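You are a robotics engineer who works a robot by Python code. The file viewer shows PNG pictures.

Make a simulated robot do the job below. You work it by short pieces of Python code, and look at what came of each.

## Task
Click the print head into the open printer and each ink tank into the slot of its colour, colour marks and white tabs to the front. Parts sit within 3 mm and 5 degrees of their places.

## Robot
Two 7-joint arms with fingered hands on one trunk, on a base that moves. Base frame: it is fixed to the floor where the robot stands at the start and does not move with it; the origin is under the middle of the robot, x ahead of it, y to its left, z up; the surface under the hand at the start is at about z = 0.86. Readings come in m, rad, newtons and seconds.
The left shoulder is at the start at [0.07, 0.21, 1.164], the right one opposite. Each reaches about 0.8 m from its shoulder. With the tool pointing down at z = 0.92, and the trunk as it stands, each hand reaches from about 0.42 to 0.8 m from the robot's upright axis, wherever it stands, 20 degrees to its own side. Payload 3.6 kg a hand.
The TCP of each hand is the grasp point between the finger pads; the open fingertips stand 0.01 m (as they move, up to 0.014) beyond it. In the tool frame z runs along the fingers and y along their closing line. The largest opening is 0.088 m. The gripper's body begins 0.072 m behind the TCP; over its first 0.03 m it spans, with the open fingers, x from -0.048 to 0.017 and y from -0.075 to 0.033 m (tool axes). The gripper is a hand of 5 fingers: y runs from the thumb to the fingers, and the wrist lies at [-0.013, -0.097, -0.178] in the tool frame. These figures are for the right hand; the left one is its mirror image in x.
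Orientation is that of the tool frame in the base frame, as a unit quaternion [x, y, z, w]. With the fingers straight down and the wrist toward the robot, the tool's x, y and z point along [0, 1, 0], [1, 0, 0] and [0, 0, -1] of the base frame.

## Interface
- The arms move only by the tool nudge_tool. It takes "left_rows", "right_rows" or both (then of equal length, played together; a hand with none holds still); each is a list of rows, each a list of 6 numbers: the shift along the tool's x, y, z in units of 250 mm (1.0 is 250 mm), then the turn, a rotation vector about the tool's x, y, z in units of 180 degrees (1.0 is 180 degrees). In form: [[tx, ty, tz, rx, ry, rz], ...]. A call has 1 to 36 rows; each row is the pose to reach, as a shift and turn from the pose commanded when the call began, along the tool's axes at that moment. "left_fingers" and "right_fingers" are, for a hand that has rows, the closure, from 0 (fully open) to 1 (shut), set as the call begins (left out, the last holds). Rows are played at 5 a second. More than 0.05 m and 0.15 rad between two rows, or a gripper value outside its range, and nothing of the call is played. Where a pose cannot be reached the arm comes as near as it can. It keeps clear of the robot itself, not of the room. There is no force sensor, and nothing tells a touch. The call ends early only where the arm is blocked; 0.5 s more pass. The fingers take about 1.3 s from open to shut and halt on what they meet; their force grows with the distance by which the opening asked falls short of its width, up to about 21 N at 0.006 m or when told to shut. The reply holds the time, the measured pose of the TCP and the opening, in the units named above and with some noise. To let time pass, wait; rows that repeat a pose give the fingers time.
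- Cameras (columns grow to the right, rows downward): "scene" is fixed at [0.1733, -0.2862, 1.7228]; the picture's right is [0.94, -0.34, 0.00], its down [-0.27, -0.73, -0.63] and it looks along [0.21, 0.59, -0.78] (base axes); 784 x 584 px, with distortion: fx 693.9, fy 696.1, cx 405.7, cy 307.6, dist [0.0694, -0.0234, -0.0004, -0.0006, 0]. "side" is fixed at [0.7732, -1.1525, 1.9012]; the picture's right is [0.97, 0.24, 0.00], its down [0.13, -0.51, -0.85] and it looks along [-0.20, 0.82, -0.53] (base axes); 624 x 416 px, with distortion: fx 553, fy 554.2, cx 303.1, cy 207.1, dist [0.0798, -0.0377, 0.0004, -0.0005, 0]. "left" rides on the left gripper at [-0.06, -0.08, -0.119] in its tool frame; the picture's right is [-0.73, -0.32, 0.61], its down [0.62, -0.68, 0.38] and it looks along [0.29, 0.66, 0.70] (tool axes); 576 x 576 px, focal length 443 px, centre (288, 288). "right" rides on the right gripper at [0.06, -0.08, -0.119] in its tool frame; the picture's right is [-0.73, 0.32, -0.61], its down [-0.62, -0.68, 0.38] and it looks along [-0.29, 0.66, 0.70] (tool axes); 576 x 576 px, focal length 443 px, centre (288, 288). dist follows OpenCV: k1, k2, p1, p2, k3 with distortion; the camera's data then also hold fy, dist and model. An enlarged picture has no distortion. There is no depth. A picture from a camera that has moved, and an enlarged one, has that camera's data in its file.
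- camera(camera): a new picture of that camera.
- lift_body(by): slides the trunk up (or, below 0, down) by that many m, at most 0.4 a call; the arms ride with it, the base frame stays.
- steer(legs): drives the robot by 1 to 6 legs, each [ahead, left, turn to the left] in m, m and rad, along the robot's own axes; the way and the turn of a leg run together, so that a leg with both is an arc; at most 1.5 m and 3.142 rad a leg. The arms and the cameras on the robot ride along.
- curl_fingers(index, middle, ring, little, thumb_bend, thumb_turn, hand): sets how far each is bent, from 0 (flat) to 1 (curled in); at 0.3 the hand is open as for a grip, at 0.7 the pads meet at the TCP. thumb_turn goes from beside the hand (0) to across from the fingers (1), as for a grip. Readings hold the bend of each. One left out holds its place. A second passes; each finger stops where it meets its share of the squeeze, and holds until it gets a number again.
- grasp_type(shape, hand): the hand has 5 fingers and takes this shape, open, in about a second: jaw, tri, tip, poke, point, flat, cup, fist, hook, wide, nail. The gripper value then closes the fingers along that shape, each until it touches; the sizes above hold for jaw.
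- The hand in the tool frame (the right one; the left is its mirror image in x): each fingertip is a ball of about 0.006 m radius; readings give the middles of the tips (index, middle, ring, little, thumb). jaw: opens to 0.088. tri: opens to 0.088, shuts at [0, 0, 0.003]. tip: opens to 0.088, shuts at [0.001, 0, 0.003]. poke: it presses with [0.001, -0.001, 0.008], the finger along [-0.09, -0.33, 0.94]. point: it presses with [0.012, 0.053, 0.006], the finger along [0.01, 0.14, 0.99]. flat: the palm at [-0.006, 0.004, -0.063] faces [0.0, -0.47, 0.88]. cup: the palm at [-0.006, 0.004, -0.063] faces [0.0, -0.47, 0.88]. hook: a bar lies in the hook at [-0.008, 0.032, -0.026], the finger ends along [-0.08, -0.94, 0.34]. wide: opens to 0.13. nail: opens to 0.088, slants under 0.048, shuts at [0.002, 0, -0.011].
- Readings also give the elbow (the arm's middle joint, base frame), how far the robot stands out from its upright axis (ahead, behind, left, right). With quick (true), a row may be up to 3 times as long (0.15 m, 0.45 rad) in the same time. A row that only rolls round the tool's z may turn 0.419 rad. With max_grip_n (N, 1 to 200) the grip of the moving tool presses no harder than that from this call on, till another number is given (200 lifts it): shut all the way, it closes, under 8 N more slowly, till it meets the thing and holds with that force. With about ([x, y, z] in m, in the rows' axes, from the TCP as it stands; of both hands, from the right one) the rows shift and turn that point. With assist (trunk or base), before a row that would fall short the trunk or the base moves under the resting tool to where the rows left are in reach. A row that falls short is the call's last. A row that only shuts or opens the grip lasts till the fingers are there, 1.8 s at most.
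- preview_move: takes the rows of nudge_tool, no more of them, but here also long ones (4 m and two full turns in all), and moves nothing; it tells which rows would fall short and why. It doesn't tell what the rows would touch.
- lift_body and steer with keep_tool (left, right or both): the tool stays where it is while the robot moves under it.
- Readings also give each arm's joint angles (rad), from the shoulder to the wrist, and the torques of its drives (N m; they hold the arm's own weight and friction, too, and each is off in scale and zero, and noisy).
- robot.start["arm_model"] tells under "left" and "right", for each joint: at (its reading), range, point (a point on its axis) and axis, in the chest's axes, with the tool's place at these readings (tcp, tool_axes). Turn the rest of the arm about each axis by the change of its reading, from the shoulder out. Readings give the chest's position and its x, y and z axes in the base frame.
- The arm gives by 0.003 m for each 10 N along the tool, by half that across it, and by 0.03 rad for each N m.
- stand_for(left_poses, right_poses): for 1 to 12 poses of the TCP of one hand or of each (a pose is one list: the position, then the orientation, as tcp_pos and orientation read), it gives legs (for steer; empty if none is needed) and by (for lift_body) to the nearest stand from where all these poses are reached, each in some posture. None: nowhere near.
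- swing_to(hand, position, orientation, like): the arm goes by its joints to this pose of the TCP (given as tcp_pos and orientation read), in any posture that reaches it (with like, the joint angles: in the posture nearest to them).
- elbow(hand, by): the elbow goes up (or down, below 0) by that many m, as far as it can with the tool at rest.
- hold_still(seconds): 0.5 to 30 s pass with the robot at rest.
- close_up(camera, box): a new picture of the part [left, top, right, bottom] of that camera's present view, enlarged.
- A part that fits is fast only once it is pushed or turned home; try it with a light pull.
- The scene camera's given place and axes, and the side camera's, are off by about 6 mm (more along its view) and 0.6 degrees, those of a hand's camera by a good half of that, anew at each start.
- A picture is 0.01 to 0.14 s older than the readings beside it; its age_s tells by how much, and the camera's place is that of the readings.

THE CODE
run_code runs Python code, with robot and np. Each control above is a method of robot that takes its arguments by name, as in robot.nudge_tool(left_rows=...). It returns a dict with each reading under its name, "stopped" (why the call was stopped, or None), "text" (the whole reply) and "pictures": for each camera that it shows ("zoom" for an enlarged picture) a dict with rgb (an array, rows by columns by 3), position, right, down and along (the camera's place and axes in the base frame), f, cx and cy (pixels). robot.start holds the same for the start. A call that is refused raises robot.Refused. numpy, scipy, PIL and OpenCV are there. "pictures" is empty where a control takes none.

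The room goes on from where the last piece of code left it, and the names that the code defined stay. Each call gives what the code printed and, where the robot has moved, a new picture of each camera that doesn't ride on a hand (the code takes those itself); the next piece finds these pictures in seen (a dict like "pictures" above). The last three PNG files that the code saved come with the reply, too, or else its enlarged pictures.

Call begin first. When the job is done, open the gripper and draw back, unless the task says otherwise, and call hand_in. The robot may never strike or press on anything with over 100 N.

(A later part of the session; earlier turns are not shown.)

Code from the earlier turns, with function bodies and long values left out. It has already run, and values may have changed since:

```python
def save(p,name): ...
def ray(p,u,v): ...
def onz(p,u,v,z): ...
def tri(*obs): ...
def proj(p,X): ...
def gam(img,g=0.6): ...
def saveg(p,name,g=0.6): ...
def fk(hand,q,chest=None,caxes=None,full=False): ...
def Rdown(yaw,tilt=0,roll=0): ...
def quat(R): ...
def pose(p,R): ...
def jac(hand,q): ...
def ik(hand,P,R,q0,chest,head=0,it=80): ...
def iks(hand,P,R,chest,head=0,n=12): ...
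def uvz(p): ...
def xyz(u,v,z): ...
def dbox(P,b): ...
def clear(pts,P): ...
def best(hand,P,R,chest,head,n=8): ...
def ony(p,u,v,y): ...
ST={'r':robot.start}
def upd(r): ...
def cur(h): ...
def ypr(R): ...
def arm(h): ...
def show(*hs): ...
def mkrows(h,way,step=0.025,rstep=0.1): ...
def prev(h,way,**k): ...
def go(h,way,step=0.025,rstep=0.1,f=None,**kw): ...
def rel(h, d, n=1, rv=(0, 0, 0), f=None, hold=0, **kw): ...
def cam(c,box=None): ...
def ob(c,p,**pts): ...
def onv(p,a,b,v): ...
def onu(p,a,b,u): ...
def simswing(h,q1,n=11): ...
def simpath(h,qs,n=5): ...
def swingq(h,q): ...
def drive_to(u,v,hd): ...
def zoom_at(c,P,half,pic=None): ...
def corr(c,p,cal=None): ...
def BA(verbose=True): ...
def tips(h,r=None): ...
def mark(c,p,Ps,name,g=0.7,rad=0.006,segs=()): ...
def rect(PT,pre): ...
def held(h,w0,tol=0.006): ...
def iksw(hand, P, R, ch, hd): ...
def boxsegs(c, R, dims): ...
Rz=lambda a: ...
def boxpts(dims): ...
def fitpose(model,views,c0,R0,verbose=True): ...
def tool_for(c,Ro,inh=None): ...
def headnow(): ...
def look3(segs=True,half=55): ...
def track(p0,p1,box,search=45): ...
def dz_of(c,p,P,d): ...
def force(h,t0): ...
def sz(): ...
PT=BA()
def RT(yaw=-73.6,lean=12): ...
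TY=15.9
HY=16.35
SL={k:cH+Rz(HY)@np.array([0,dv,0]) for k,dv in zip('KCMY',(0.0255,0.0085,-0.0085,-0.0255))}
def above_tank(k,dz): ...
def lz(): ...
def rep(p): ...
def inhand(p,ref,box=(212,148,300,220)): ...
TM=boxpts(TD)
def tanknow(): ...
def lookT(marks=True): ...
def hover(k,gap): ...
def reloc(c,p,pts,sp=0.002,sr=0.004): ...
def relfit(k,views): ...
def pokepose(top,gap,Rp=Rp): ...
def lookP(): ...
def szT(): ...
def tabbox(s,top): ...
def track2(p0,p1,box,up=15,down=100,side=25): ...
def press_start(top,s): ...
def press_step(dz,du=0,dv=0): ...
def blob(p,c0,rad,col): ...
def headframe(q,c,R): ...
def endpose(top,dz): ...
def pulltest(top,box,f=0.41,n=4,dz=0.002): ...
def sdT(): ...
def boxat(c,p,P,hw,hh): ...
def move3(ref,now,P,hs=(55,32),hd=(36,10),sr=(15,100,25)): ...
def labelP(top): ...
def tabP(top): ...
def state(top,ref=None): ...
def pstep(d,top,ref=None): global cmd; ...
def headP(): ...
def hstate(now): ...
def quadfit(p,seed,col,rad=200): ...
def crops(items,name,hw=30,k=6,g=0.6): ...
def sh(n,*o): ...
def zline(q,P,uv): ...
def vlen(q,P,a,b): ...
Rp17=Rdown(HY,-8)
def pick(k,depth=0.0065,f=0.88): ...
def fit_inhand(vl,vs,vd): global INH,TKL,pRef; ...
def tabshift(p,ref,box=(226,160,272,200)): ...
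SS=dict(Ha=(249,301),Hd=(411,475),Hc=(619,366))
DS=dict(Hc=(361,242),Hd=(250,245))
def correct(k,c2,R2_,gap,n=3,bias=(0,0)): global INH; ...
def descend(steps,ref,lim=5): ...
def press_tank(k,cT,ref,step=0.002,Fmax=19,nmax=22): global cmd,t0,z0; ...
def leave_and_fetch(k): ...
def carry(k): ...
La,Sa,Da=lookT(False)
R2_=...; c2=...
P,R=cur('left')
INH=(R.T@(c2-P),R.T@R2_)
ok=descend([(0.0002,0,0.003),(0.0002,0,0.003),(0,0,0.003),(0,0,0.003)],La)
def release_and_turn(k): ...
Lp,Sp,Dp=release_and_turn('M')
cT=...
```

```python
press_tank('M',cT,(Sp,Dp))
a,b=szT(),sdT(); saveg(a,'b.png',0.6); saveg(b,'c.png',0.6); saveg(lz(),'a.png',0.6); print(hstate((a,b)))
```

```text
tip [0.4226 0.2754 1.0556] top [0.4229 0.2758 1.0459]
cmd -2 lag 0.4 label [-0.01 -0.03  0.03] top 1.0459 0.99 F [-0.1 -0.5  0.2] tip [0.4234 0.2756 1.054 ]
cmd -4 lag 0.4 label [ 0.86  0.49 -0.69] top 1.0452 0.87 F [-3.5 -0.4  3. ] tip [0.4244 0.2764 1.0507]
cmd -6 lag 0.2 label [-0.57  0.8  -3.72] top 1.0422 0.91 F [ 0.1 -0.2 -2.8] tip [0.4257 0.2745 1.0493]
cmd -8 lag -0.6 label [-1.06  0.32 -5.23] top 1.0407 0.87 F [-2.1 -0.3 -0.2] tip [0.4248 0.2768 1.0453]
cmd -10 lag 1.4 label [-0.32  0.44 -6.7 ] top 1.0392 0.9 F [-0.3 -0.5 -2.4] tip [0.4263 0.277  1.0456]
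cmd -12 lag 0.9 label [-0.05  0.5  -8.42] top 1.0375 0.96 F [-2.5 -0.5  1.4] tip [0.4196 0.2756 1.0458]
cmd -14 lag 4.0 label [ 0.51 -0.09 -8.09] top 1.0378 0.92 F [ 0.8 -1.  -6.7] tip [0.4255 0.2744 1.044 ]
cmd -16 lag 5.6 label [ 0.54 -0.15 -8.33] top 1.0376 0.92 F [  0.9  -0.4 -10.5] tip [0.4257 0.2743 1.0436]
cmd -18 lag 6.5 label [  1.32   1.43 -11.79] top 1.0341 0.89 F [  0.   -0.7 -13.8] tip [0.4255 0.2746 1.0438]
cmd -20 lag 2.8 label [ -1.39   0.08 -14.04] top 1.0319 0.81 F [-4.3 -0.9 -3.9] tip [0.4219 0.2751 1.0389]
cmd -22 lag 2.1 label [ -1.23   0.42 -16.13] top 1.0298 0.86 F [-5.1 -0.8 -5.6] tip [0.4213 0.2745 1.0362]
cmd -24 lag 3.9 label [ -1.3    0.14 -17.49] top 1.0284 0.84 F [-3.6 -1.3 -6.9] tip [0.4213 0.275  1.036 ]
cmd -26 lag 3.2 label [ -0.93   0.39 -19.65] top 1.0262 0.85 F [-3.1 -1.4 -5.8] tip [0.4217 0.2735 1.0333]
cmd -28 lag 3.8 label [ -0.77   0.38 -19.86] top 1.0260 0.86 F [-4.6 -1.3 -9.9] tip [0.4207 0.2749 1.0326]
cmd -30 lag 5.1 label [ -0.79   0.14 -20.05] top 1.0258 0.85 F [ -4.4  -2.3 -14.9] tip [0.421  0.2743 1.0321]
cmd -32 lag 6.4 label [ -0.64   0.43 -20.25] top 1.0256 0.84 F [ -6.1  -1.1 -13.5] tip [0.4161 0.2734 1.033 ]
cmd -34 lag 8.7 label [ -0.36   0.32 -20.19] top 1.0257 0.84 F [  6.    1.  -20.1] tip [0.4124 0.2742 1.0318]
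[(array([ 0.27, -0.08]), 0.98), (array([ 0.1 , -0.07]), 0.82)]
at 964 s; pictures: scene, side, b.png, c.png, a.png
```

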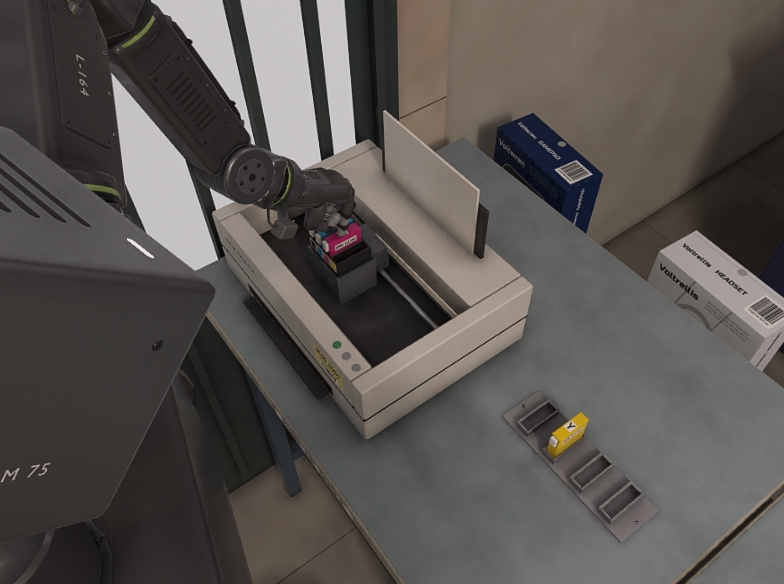

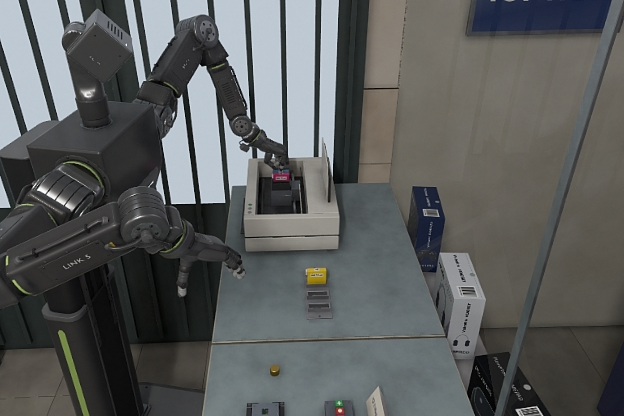

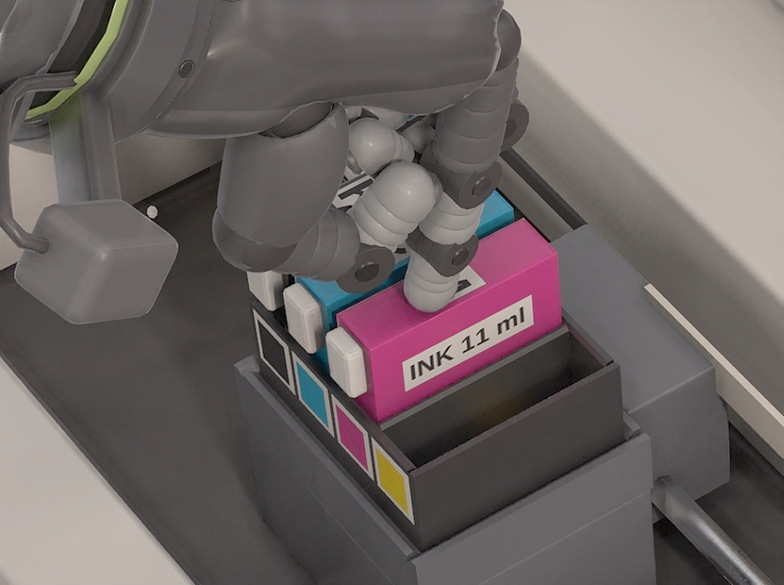

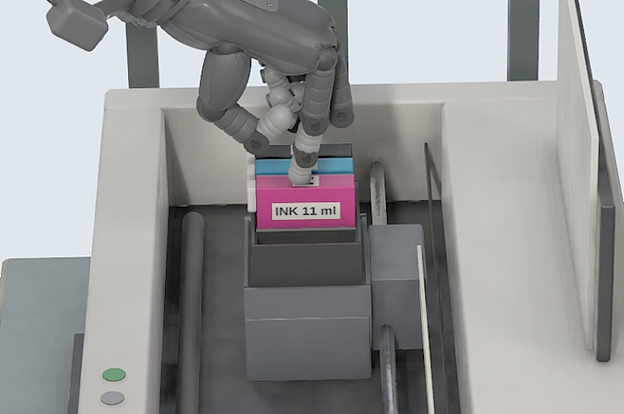

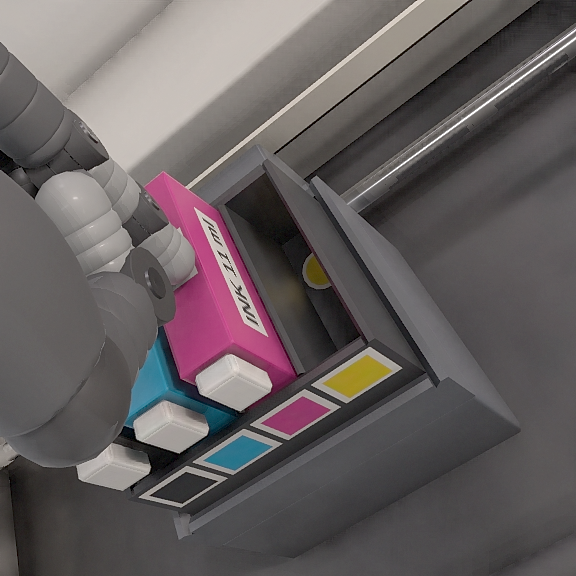

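```python
nowM=leave_and_fetch('Y')
```

```text
left uvz [0.441  0.1191 1.0741] ypr [-73.35  -0.04  12.18] w 0.0001 elb [0.17  0.364 1.318] q [ 0.93  1.64 -1.17  2.01  2.04 -0.86 -1.26] {'paper': 0.073, 'printer': 0.123, 'wall': 0.083, 'table': 0.253}
t 973.5 base [-0.003, -0.1291, 0.048] chest [0.0026, -0.1247, 1.314]
head [(array([ 0.29, -0.09]), 0.98), (array([ 0.1 , -0.07]), 0.8)]
left uvz [ 0.5122 -0.1008  0.988 ] ypr [-73.79   0.29  11.86] w 0.0297 elb [0.318 0.234 1.198] q [ 0.96  0.87 -1.21  1.71  1.41 -0.87 -0.71] {'paper': 0.087, 'printer': 0.094, 'wall': 0.216, 'table': 0.167}
t 980.5 base [-0.003, -0.1291, 0.048] chest [0.0028, -0.1271, 1.314]
left uvz [ 0.513  -0.1009  0.9403] ypr [-73.79   0.29  11.86] w 0.0297 elb [0.313 0.222 1.179] q [ 0.91  0.83 -1.26  1.61  1.4  -0.77 -0.79] {'paper': 0.085, 'printer': 0.068, 'wall': 0.225, 'table': 0.118}
t 982.4 base [-0.003, -0.1291, 0.048] chest [0.0027, -0.127, 1.3136]
[[-0.007, 0.0212, 0.004], [0.008, 0.0212, 0.0031], [0.0207, -0.0063, -0.0456], [0.0316, -0.0073, -0.0526], [0.0006, -0.0219, 0.0035]]
at 983 s; pictures: scene, side, b.png, c.png, a.png
```

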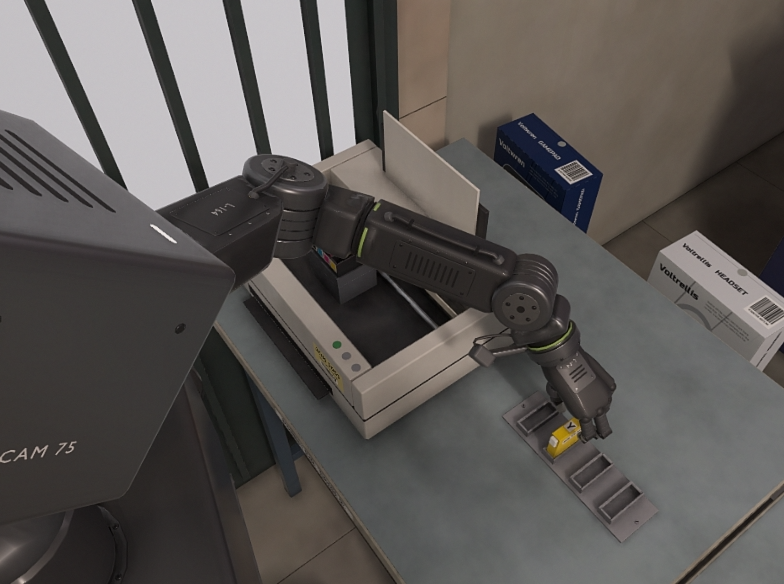

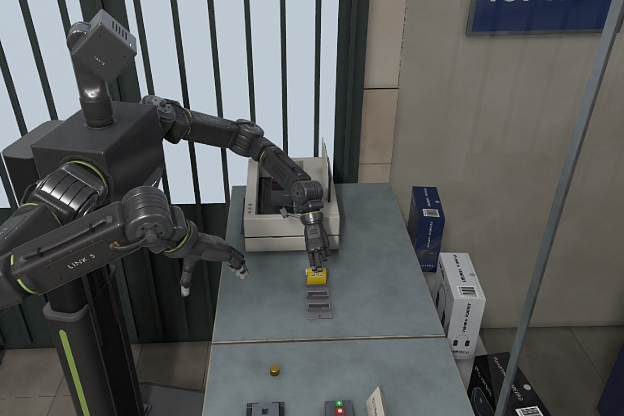

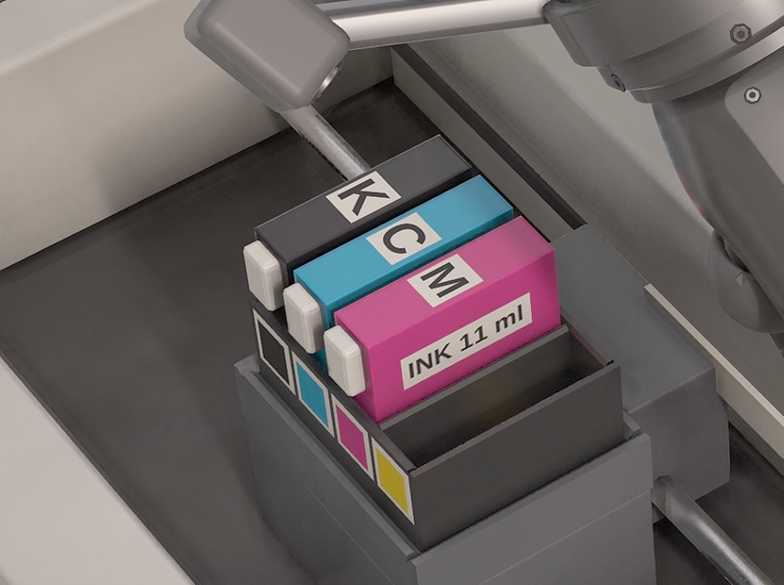

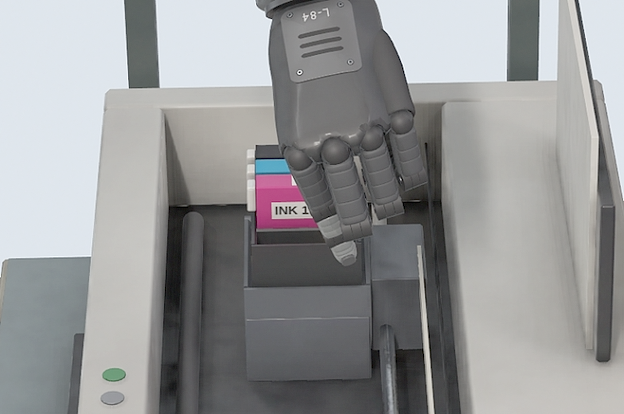

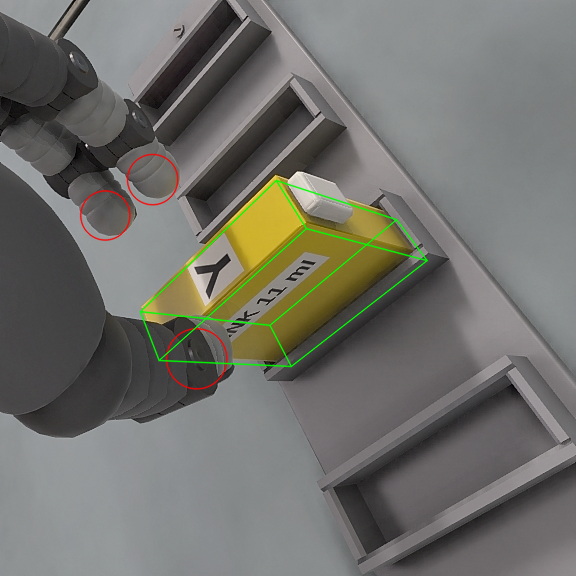

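```python
Lk,Sk,Dk=pick('Y',depth=0.0068,f=0.875)
```

```text
left uvz [ 0.5122 -0.1012  0.9097] ypr [-74.28  -0.06  12.16] w 0.0297 elb [0.309 0.219 1.17 ] q [ 0.86  0.8  -1.27  1.55  1.41 -0.72 -0.86] {'paper': 0.087, 'printer': 0.053, 'wall': 0.232, 'table': 0.088}
t 986.7 base [-0.003, -0.1291, 0.048] chest [0.0027, -0.1271, 1.3136]
0.0116 [-0.0075  0.0107  0.0034  0.0078  0.0121  0.0031 -0.0002 -0.0139  0.0037]
  in-hand shift px [1.7 7.3] 0.93 w 0.0099
  in-hand shift px [ 4.8 10.3] 0.88 w 0.0099
left uvz [ 0.5111 -0.101   0.9294] ypr [-74.27   0.06  12.18] w 0.0099 elb [0.31  0.22  1.174] q [ 0.88  0.82 -1.26  1.6   1.4  -0.75 -0.82] {'paper': 0.086, 'printer': 0.063, 'wall': 0.227, 'table': 0.108}
t 995.0 base [-0.003, -0.1291, 0.048] chest [0.0026, -0.127, 1.3136]
at 998 s; pictures: scene, side, a.png, b.png, c.png
```

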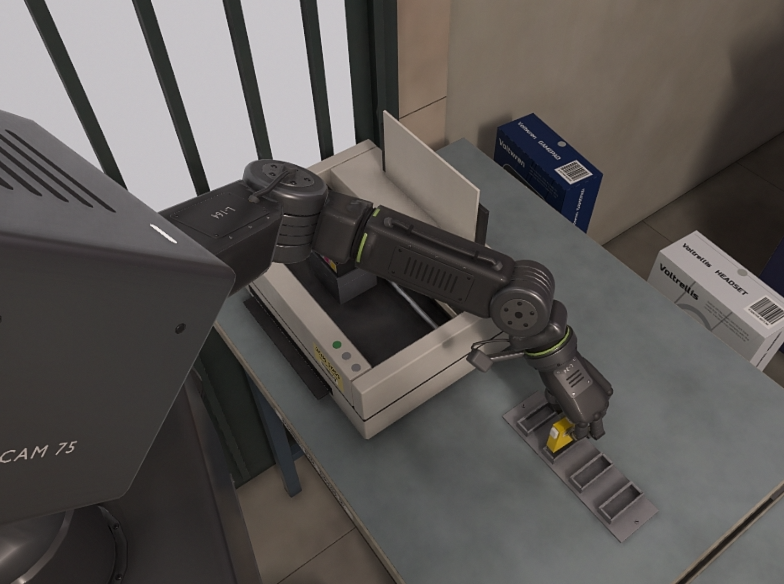

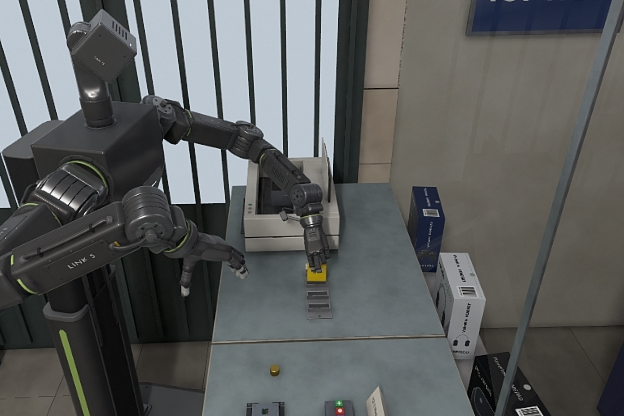

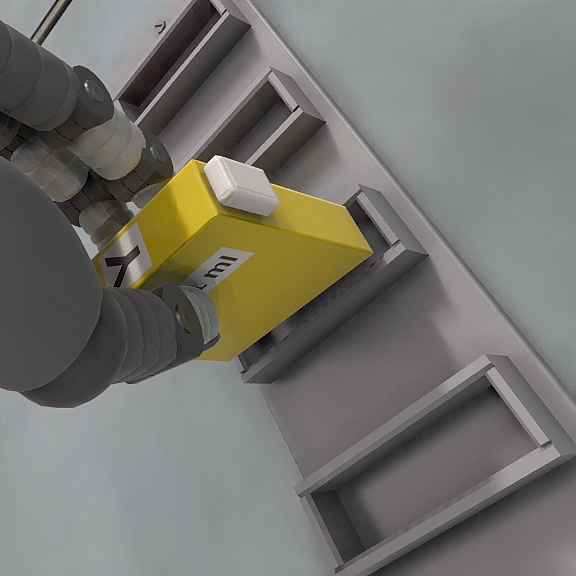

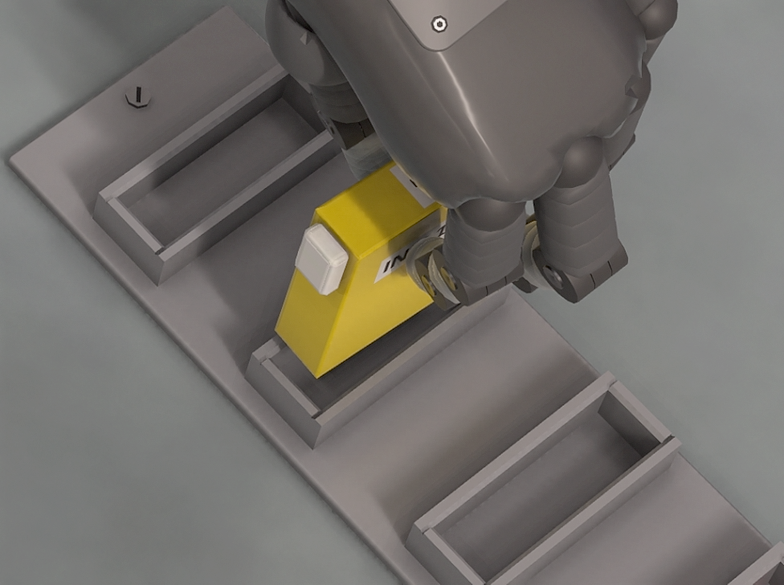

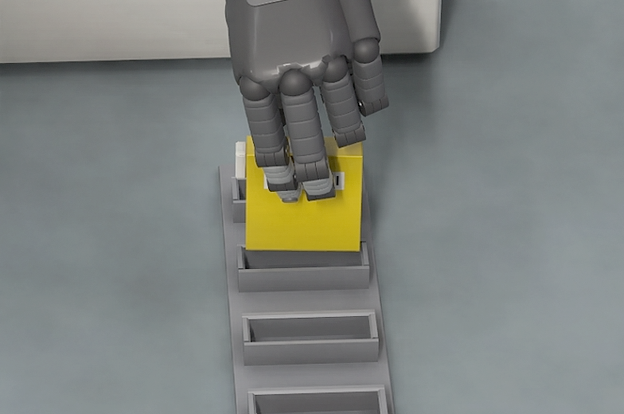

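```python
pRef=lz()
for d in [(0,0,0.004),(0,0,-0.004),(0,0,0.006),(0,0,0.01)]:
    rel('left',list(d),n=2,hold=2); tabshift(lz(),pRef)
print(np.array(ST['r']['left_fingertips'])[[0,1,4]].ravel())
Lk=lz(); P,R=cur('left'); Sk=zoom_at('scene',P-[0,0,0.02],65); Dk=zoom_at('side',P-[0,0,0.02],50)
saveg(Lk,'a.png',0.7); saveg(Sk,'b.png',0.7); saveg(Dk,'c.png',0.7)
```

```text
shift px [0.  0.1] 0.87 [0. 0.] 1.0 w 0.0099
  shift px [0.1 0.1] 0.96 [0. 0.] 1.0 w 0.0099
  shift px [0.  0.1] 0.85 [0. 0.] 1.0 w 0.0099
  shift px [-0.1  0. ] 0.93 [0. 0.] 1.0 w 0.0099
[-0.007   0.01    0.0034  0.0081  0.0105  0.0034 -0.0002 -0.0139  0.0037]
at 1010 s; pictures: scene, side, a.png, b.png, c.png
```

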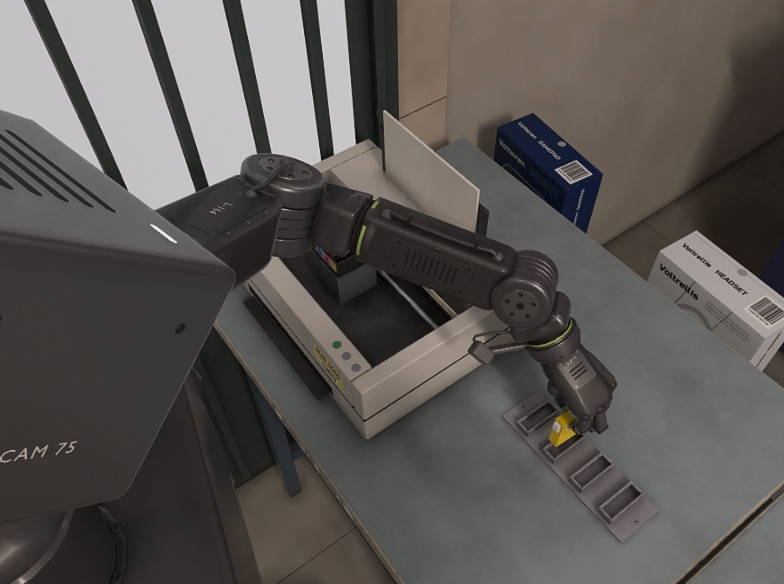

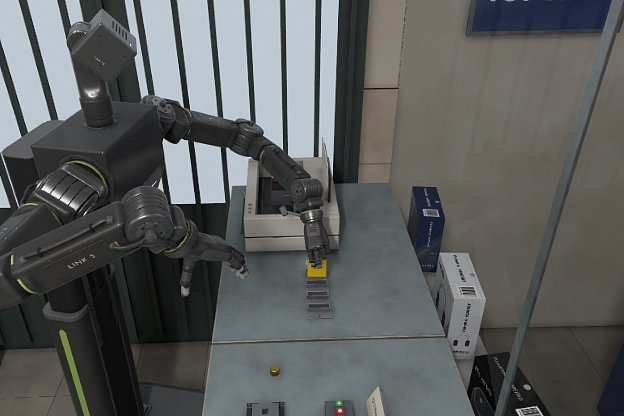

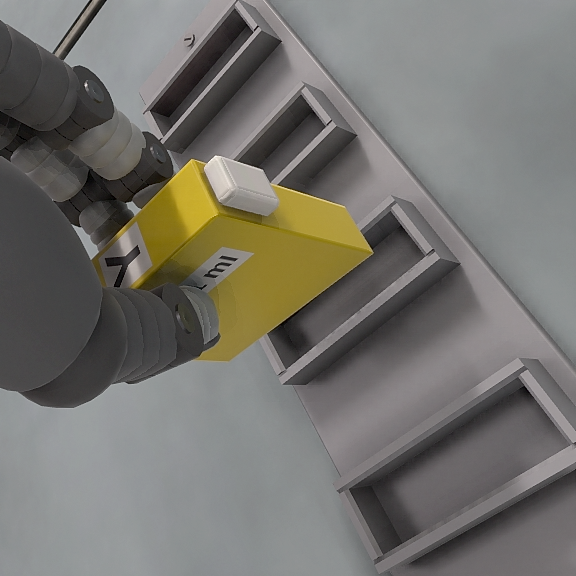

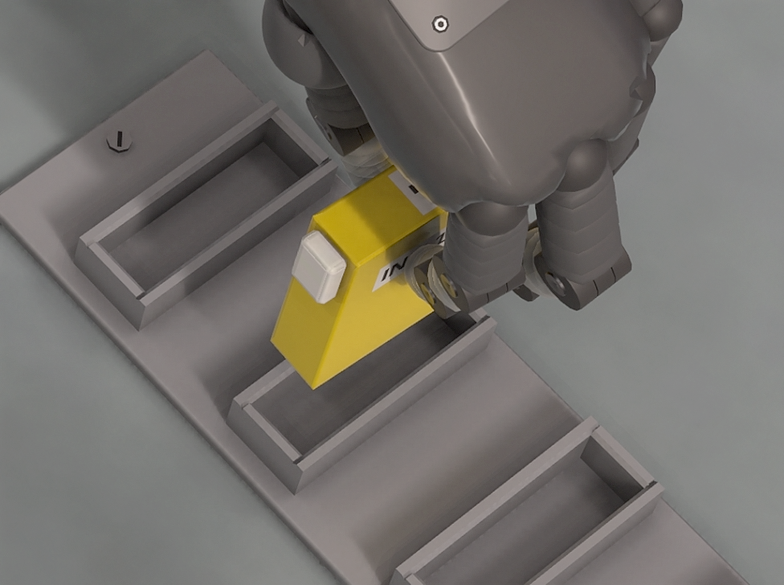

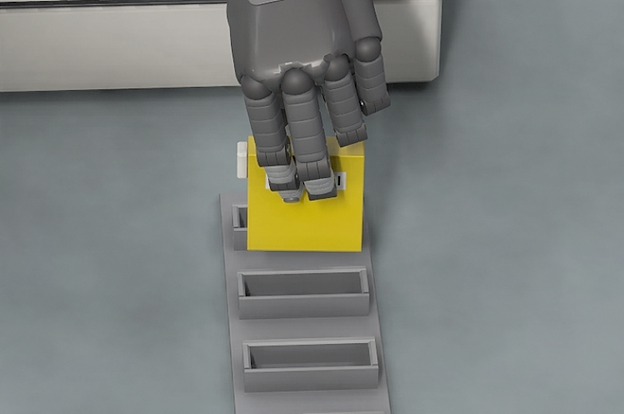

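```python
TKL={'d':(192,159),'a':(220,212),'ab':(373,252),'db':(345,207),'bb':(229,361)}
SK={'a':(313,217),'d':(357,265),'ab':(271,342),'db':(314,388)}
DK={'db':(248,250),'cb':(362,251),'c':(365,154),'b':(363,139)}
crops([(Lk,v) for v in TKL.values()]+[(Sk,v) for v in SK.values()],'a.png',hw=20,k=7,g=0.7)
P,R=cur('left')
c2,R2_=fitpose(TM,[('left',Lk,TKL,1)],P-[0,0,-0.007],Rz(TY))
c3,R3_=fitpose(TM,[('left',Lk,TKL,1),('scene',Sk,SK,0.7),('side',Dk,DK,0.4)],P-[0,0,-0.007],Rz(TY))
print(INH[0], R.T@(c2-P))
```

```text
fit [ 0.512  -0.1024  0.9542] yaw,pitch,roll [12.9   0.16  0.51] res mm [ 0.3 -0.2 -0.2  0.2  0.   0.1 -0.1 -0.2  0.1  0.1]
fit [ 0.512  -0.1014  0.9554] yaw,pitch,roll [12.71  0.27  0.05] res mm [-0.2  0.3 -0.6  0.8 -0.2  0.4 -0.4  0.  -0.4  0.4 -0.2  0.3  0.   0.7 -0.3  0.4 -0.3  1.  -0.8 -0.2 -0.8 -0.  -0.7  0.3 -0.5 -0.4]
[ 0.0027 -0.001  -0.0058] [ 0.001   0.0018 -0.0085]
at 1010 s; pictures: a.png
```

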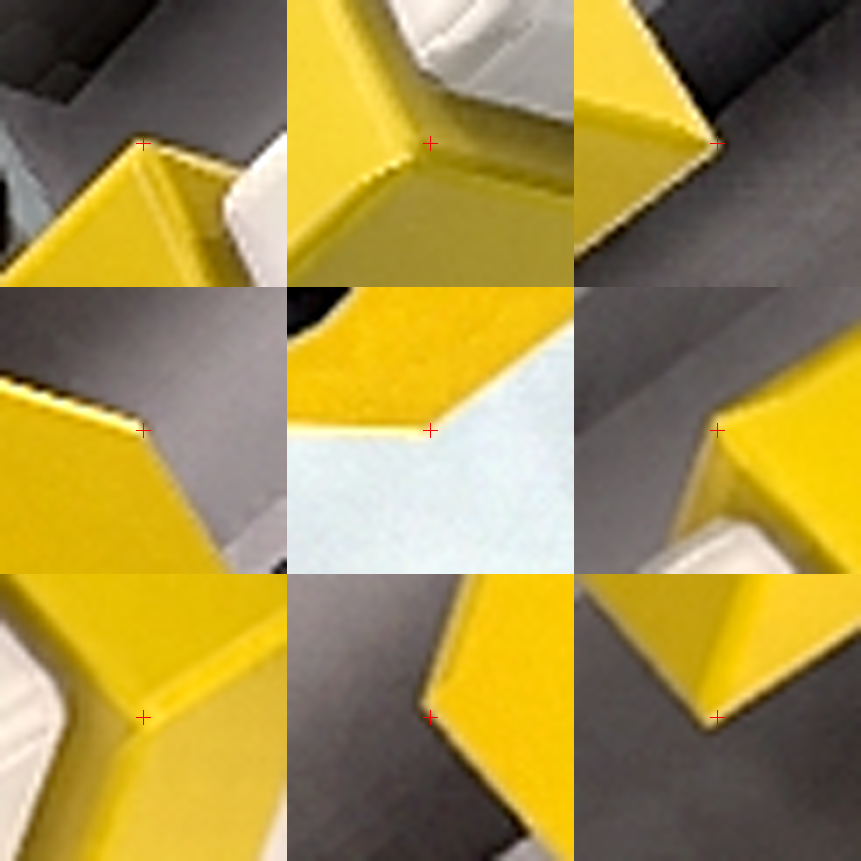

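```python
INH=(R.T@(0.5*(c2+c3)-P),R.T@R2_); pRef=Lk
print('tips rel top',[ (uvz(t-c2)*1000).round(1) for t in tips('left')[[0,1,4]]])
ok=carry('Y'); print(ok)
La,Sa,Da=lookT()
```

```text
tips rel top [array([ -5.5,  -8.1, -13.3]), array([  9.2,  -9. , -10.1]), array([  1.7,  15.6, -12.2])]
  shift px [-0.1 -0. ] 0.82 [-0.   0.1] 0.99 w 0.0099
  shift px [-0.   0.1] 0.82 [-0.   0.1] 0.99 w 0.0099
  shift px [-0.9  0.1] 0.91 [0.1 0.6] 0.92 w 0.0099
  shift px [0. 1.] 0.96 [0.3 1. ] 0.99 w 0.0099
left uvz [0.4243 0.2602 1.0809] ypr [-70.83  -0.51  12.61] w 0.0099 elb [0.118 0.37  1.356] q [ 0.92  1.85 -1.27  1.75  2.42 -1.01 -1.8 ] {'paper': 0.095, 'printer': 0.129, 'wall': 0.076, 'table': 0.259}
t 1025.2 base [-0.003, -0.1291, 0.048] chest [0.0013, -0.125, 1.313]
slot [0.4221 0.259  1.0029]
True
pred top [0.4235 0.259  1.09  ] bottom [0.4238 0.2591 1.0355] [16.36 -0.31  0.09]
at 1027 s; pictures: scene, side, a.png, b.png, c.png
```

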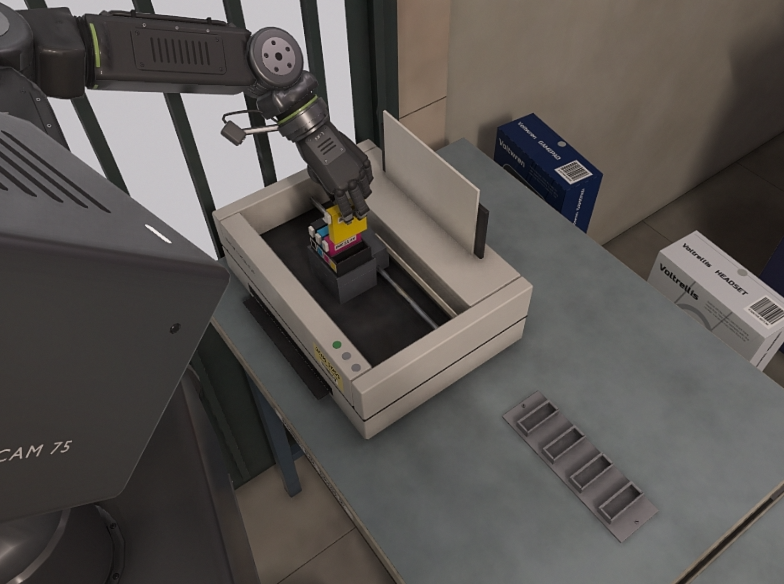

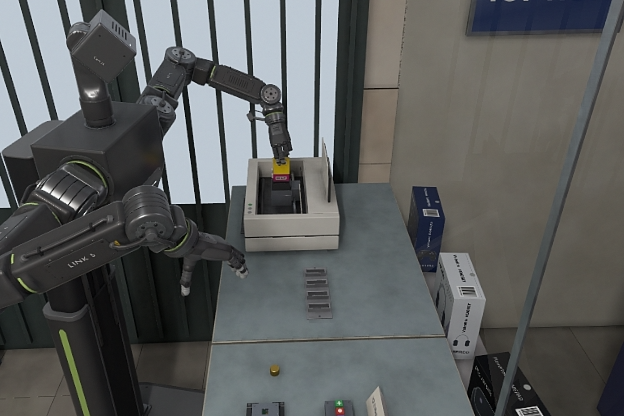

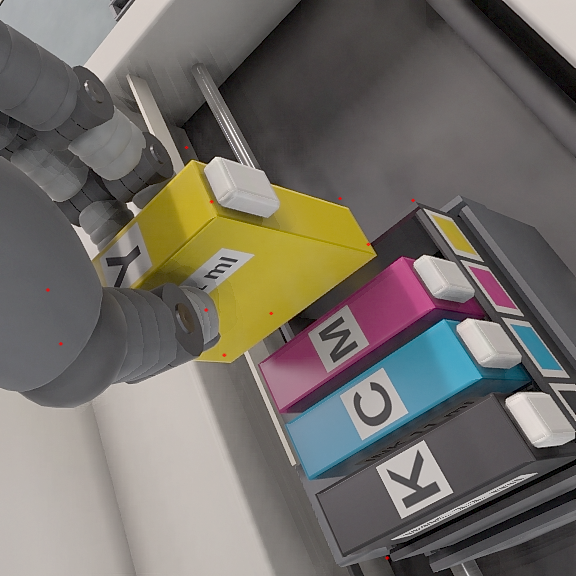

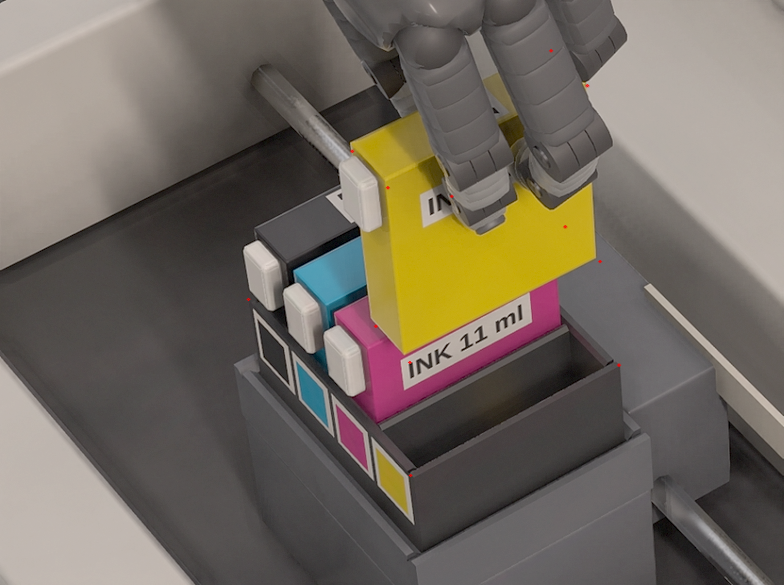

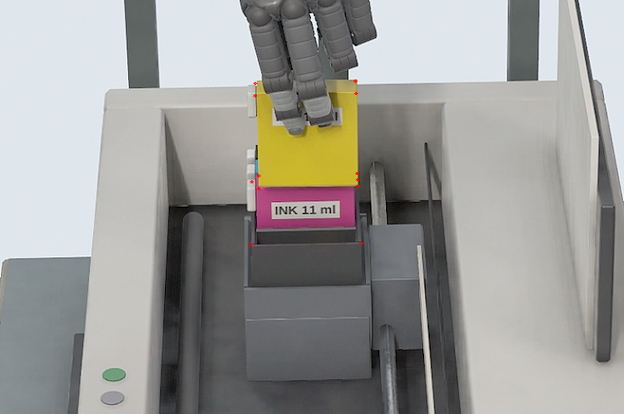

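```python
S3=nowM[0]
tops={'M':dict(a=(335,313),b=(521,215),c=(555,252),d=(369,350)),'C':dict(a=(293,270),b=(481,175),c=(514,211),d=(326,305)),'K':dict(a=(255,228),b=(441,134),c=(472,169),d=(288,263))}
crops([(S3,v) for k in 'MCK' for v in tops[k].values()],'a.png',hw=16,k=7,g=0.6)
LS={'Hd':(420,207),'sMd':(402,257),'sMc':(260,364),'sMb':(281,413),'sCd':(447,321),'sCc':(287,424),'sCb':(309,478),'sKd':(497,393),'sKc':(316,495),'sKb':(342,555),'sKa':(536,448)}
crops([(La,v) for v in LS.values()],'b.png',hw=16,k=7,g=0.6)
SK={'a':(350,145),'d':(384,180),'ab':(370,313),'db':(404,354),'cb':(596,256)}
DK={'db':(259,187),'cb':(358,185),'c':(358,92),'b':(357,79),'d':(257,94),'a':(256,81)}
crops([(Sa,v) for v in SK.values()]+[(La,v) for v in TKL.values()],'c.png',hw=16,k=7,g=0.6)
```

```text
at 1027 s; pictures: a.png, b.png, c.png
```

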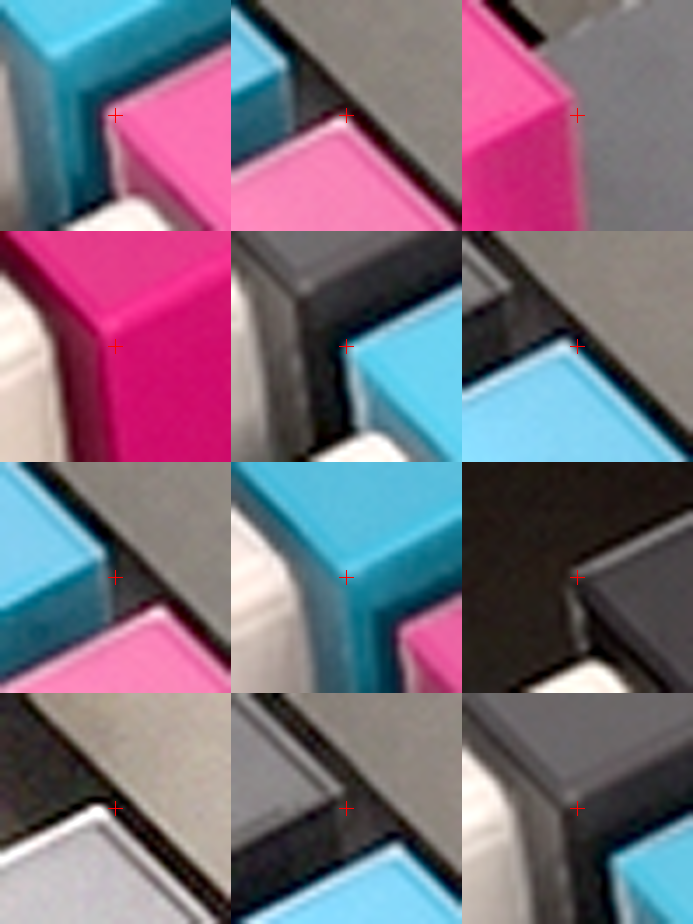

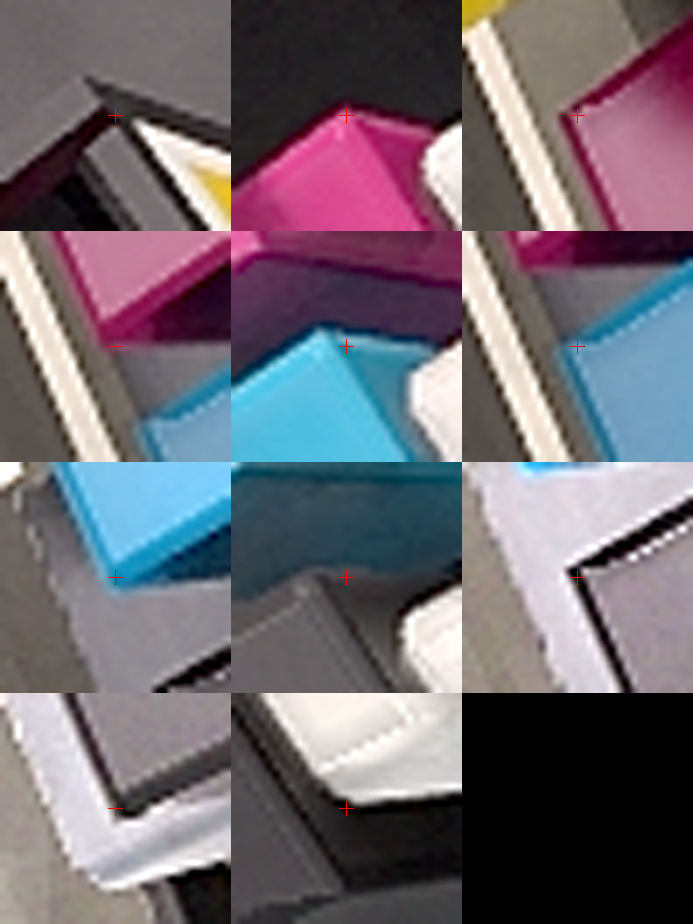

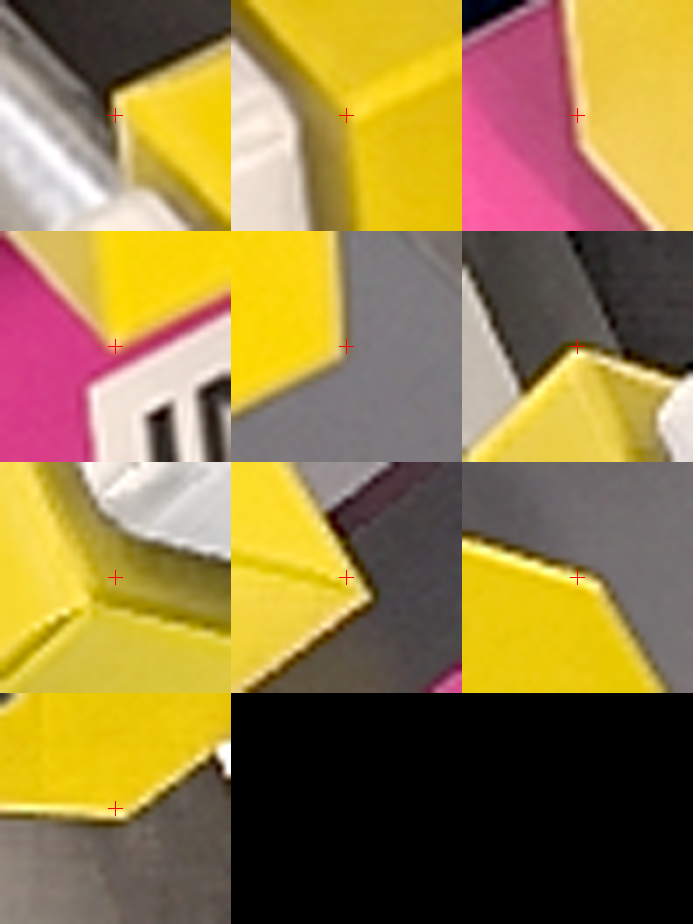

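```python
tops={'M':dict(a=(333.5,312),b=(521,214.5),c=(554.5,249.5),d=(368,348)),'C':dict(a=(293,270),b=(480,174),c=(513,208),d=(327,304.5)),'K':dict(a=(254.5,228),b=(439.5,133),c=(471.5,167),d=(287,261.5))}
qS=reloc('scene',S3,SS,0.0007,0.0003)
def onplane(q,uv,z):
    d=q['along']+q['right']*(uv[0]-q['cx'])/q['f']+q['down']*(uv[1]-q['cy'])/q['f']; return q['position']+d*(z-q['position'][2])/d[2]
for k in 'KCM':
    pts=[onplane(qS,tops[k][j],1.0262) for j in 'abcd']
    for j,p_ in zip('abcd',pts): PT['s'+k+j]=p_
    print(k,((Rz(HY).T@(np.mean(pts,0)-SL[k]))*1000).round(1),[round(np.linalg.norm(pts[i]-pts[i-1])*1000,1) for i in range(4)])
LS={'Hd':(416,201),'sMd':(402,255.5),'sMc':(257.5,364),'sMb':(279.5,413),'sCd':(444,318.5),'sCc':(284.5,424),'sCb':(309,480),'sKd':(492,392.5),'sKc':(314.5,494),'sKb':(343,557)}
TKL={'d':(192,158.5),'a':(218,215),'ab':(377,255),'db':(348.5,207.5),'bb':(230.5,363)}
SK={'a':(349.5,142),'d':(384.5,180),'ab':(370,318),'db':(404,355),'cb':(596,258)}
c2,R2_=relfit('Y',[('left',La,LS,TKL,1),('scene',Sa,SS,SK,0.8),('side',Da,DS,DK,0.5)])
```

```text
reloc scene [-0.1 -0.2 -0.1] [ 0. -0.  0.] rms mm 0.15
K [ 0.6  1.3 23.3] [np.float64(13.9), np.float64(52.2), np.float64(14.2), np.float64(51.6)]
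C [ 0.6  1.  23.3] [np.float64(14.1), np.float64(52.3), np.float64(14.1), np.float64(51.8)]
M [ 0.7  0.9 23.3] [np.float64(14.3), np.float64(52.2), np.float64(14.2), np.float64(51.8)]
 reloc left [-1.7  0.8 -1.5] [ 0.08  0.06 -0.19] rms mm 0.26
 reloc scene [-0.1 -0.2 -0.1] [ 0. -0.  0.] rms mm 0.15
 reloc side [0.1 0.  0. ] [-0.  0.  0.] rms mm 0.36
1 bottom - slot mm [ 1.6  3.9 33.9] rot deg (u,v,z) [ 0.29  0.45 -0.73]
2 bottom - slot mm [ 2.3  3.3 31.7] rot deg (u,v,z) [ 0.27  0.22 -0.65]
3 bottom - slot mm [ 2.4  3.1 32.2] rot deg (u,v,z) [ 0.58  0.36 -0.61]
at 1027 s; pictures: none, as the robot has not moved
```

```python
correct('Y',c2,R2_,0.026,n=3,bias=(0.0003,0.0))
La0,Sa0,Da0=La,Sa,Da
La,Sa,Da=lookT(marks=False)
def follow(p0,p1,pts,hw=9,rad=45,guess=None):
    out={}
    for k,(x,y) in pts.items():
        x0,y0=int(round(x)),int(round(y))
        d,s=track(p0,p1,(x0-hw,y0-hw,x0+hw+1,y0+hw+1),rad); out[k]=(round(x+d[0],1),round(y+d[1],1),round(s,2))
    return out
print(follow(La0,La,LS)); print(follow(La0,La,TKL)); print(follow(Sa0,Sa,SK)); print(follow(Da0,Da,DK,6,25))
```

```text
corr [-0.0024 -0.0026 -0.0062] [-0.59 -0.35  0.61]
pred top [0.4219 0.2605 1.0842] bottom [0.4216 0.2605 1.0297] [16.38  0.3   0.04]
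{'Hd': (np.float64(406.7), np.float64(209.0), 0.91), 'sMd': (np.float64(388.6), np.float64(265.2), 0.95), 'sMc': (np.float64(243.5), np.float64(365.0), 0.77), 'sMb': (np.float64(267.3), np.float64(424.1), 0.76), 'sCd': (np.float64(429.6), np.float64(331.5), 0.99), 'sCc': (np.float64(271.5), np.float64(432.9), 0.78), 'sCb': (np.float64(290.2), np.float64(494.8), 0.88), 'sKd': (np.float64(476.7), np.float64(410.1), 0.91), 'sKc': (np.float64(295.2), np.float64(509.7), 0.7), 'sKb': (np.float64(386.9), np.float64(526.0), 0.72)}
{'d': (np.float64(192.0), np.float64(158.5), 0.95), 'a': (np.float64(218.0), np.float64(215.0), 1.0), 'ab': (np.float64(377.1), np.float64(255.0), 0.98), 'db': (np.float64(348.4), np.float64(207.6), 0.99), 'bb': (np.float64(224.0), np.float64(363.0), 0.83)}
{'a': (np.float64(369.1), np.float64(162.8), 0.79), 'd': (np.float64(385.6), np.float64(209.8), 0.99), 'ab': (np.float64(372.9), np.float64(348.2), 0.86), 'db': (np.float64(405.9), np.float64(377.9), 0.62), 'cb': (np.float64(596.8), np.float64(285.5), 0.99)}
{'db': (np.float64(258.9), np.float64(200.2), 0.83), 'cb': (np.float64(355.4), np.float64(197.3), 0.96), 'c': (np.float64(354.8), np.float64(97.2), 0.87), 'b': (np.float64(376.6), np.float64(103.1), 0.71), 'd': (np.float64(254.3), np.float64(106.8), 0.94), 'a': (np.float64(253.3), np.float64(93.8), 0.87)}
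at 1034 s; pictures: scene, side, a.png, b.png, c.png
```

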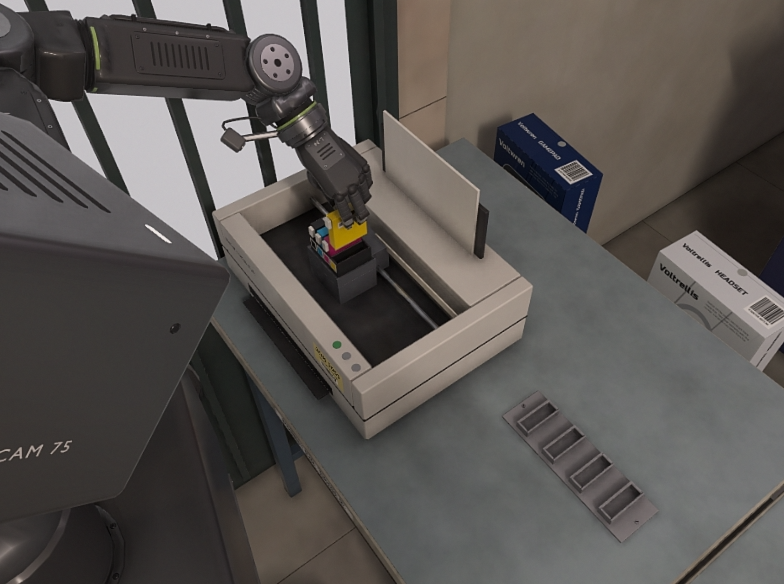

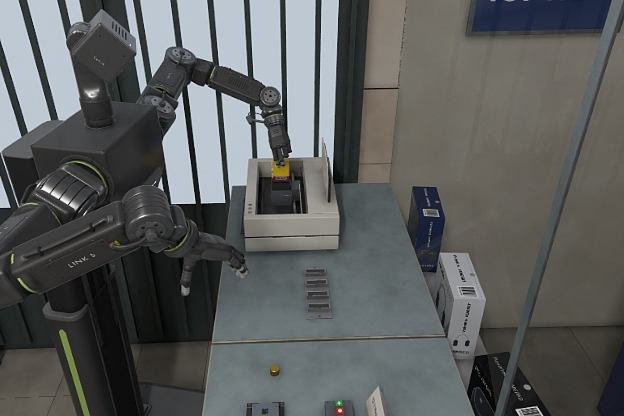

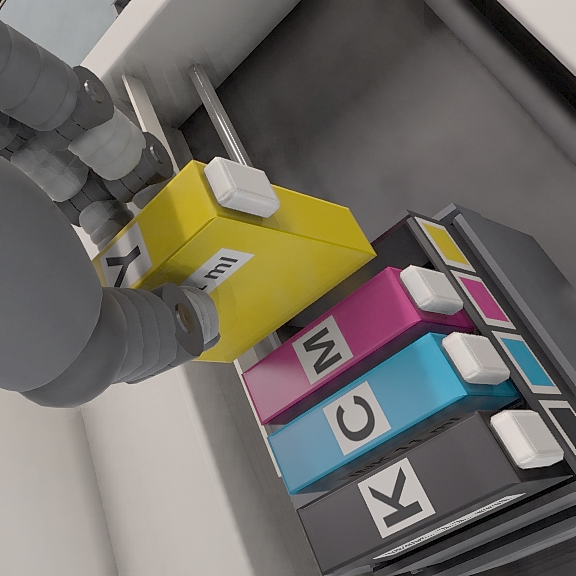

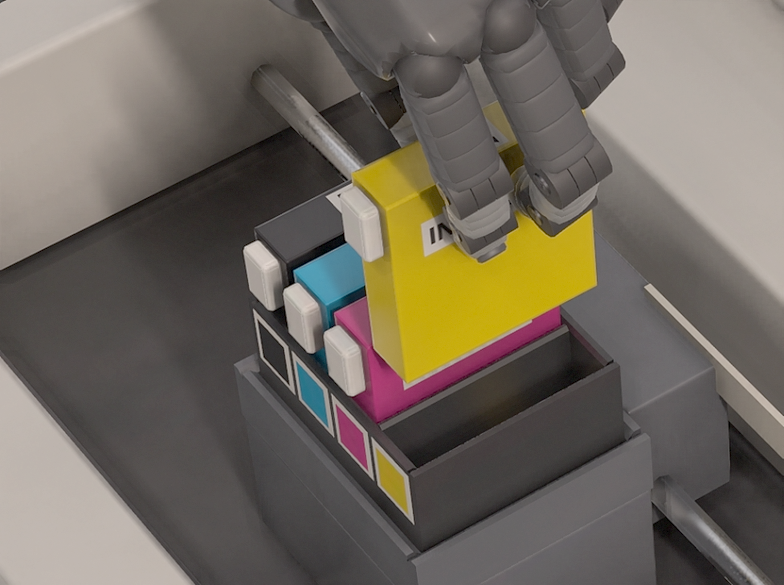

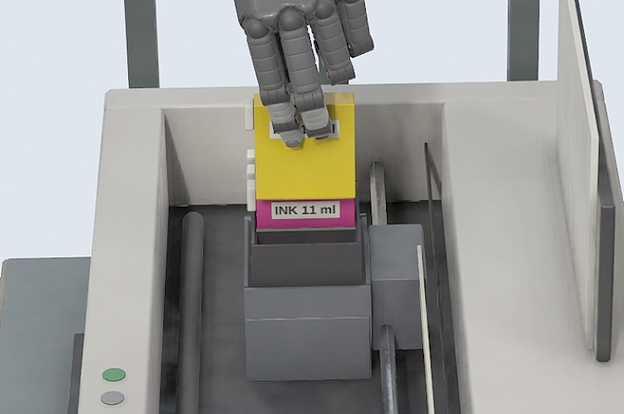

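```python
LS={'Hd':(406.7,209),'sMd':(388.6,265.2),'sMc':(241.5,374),'sMb':(262,426),'sCd':(429.6,331.5),'sCc':(267,436),'sCb':(290.2,494.8),'sKd':(476.7,410.1),'sKc':(295.2,509.7)}
SK={'a':(350.5,172),'d':(385.6,209.8),'ab':(372.9,348.2),'db':(407,384.5),'cb':(596.8,285.5)}
DK={'db':(256.3,199.5),'cb':(355.4,197.3),'c':(355,104.5),'b':(354,92),'d':(254.3,106.8),'a':(253.3,93.8)}
crops([(La,v) for v in LS.values()]+[(Sa,v) for v in SK.values()],'a.png',hw=16,k=6,g=0.6)
c2,R2_=relfit('Y',[('left',La,LS,TKL,1),('scene',Sa,SS,SK,0.8),('side',Da,DS,DK,0.5)])
```

```text
reloc left [-0.6  0.7 -1. ] [ 0.17  0.02 -0.25] rms mm 0.26
 reloc scene [-0.1 -0.2 -0.1] [ 0. -0.  0.] rms mm 0.15
 reloc side [0.1 0.  0. ] [-0.  0.  0.] rms mm 0.36
1 bottom - slot mm [ 0.1  1.4 27.3] rot deg (u,v,z) [-0.46  0.34 -0.11]
2 bottom - slot mm [ 0.7  1.  25.3] rot deg (u,v,z) [-0.43  0.2  -0.13]
3 bottom - slot mm [ 0.7  0.7 25.8] rot deg (u,v,z) [-0.16  0.31 -0.06]
at 1034 s; pictures: a.png
```

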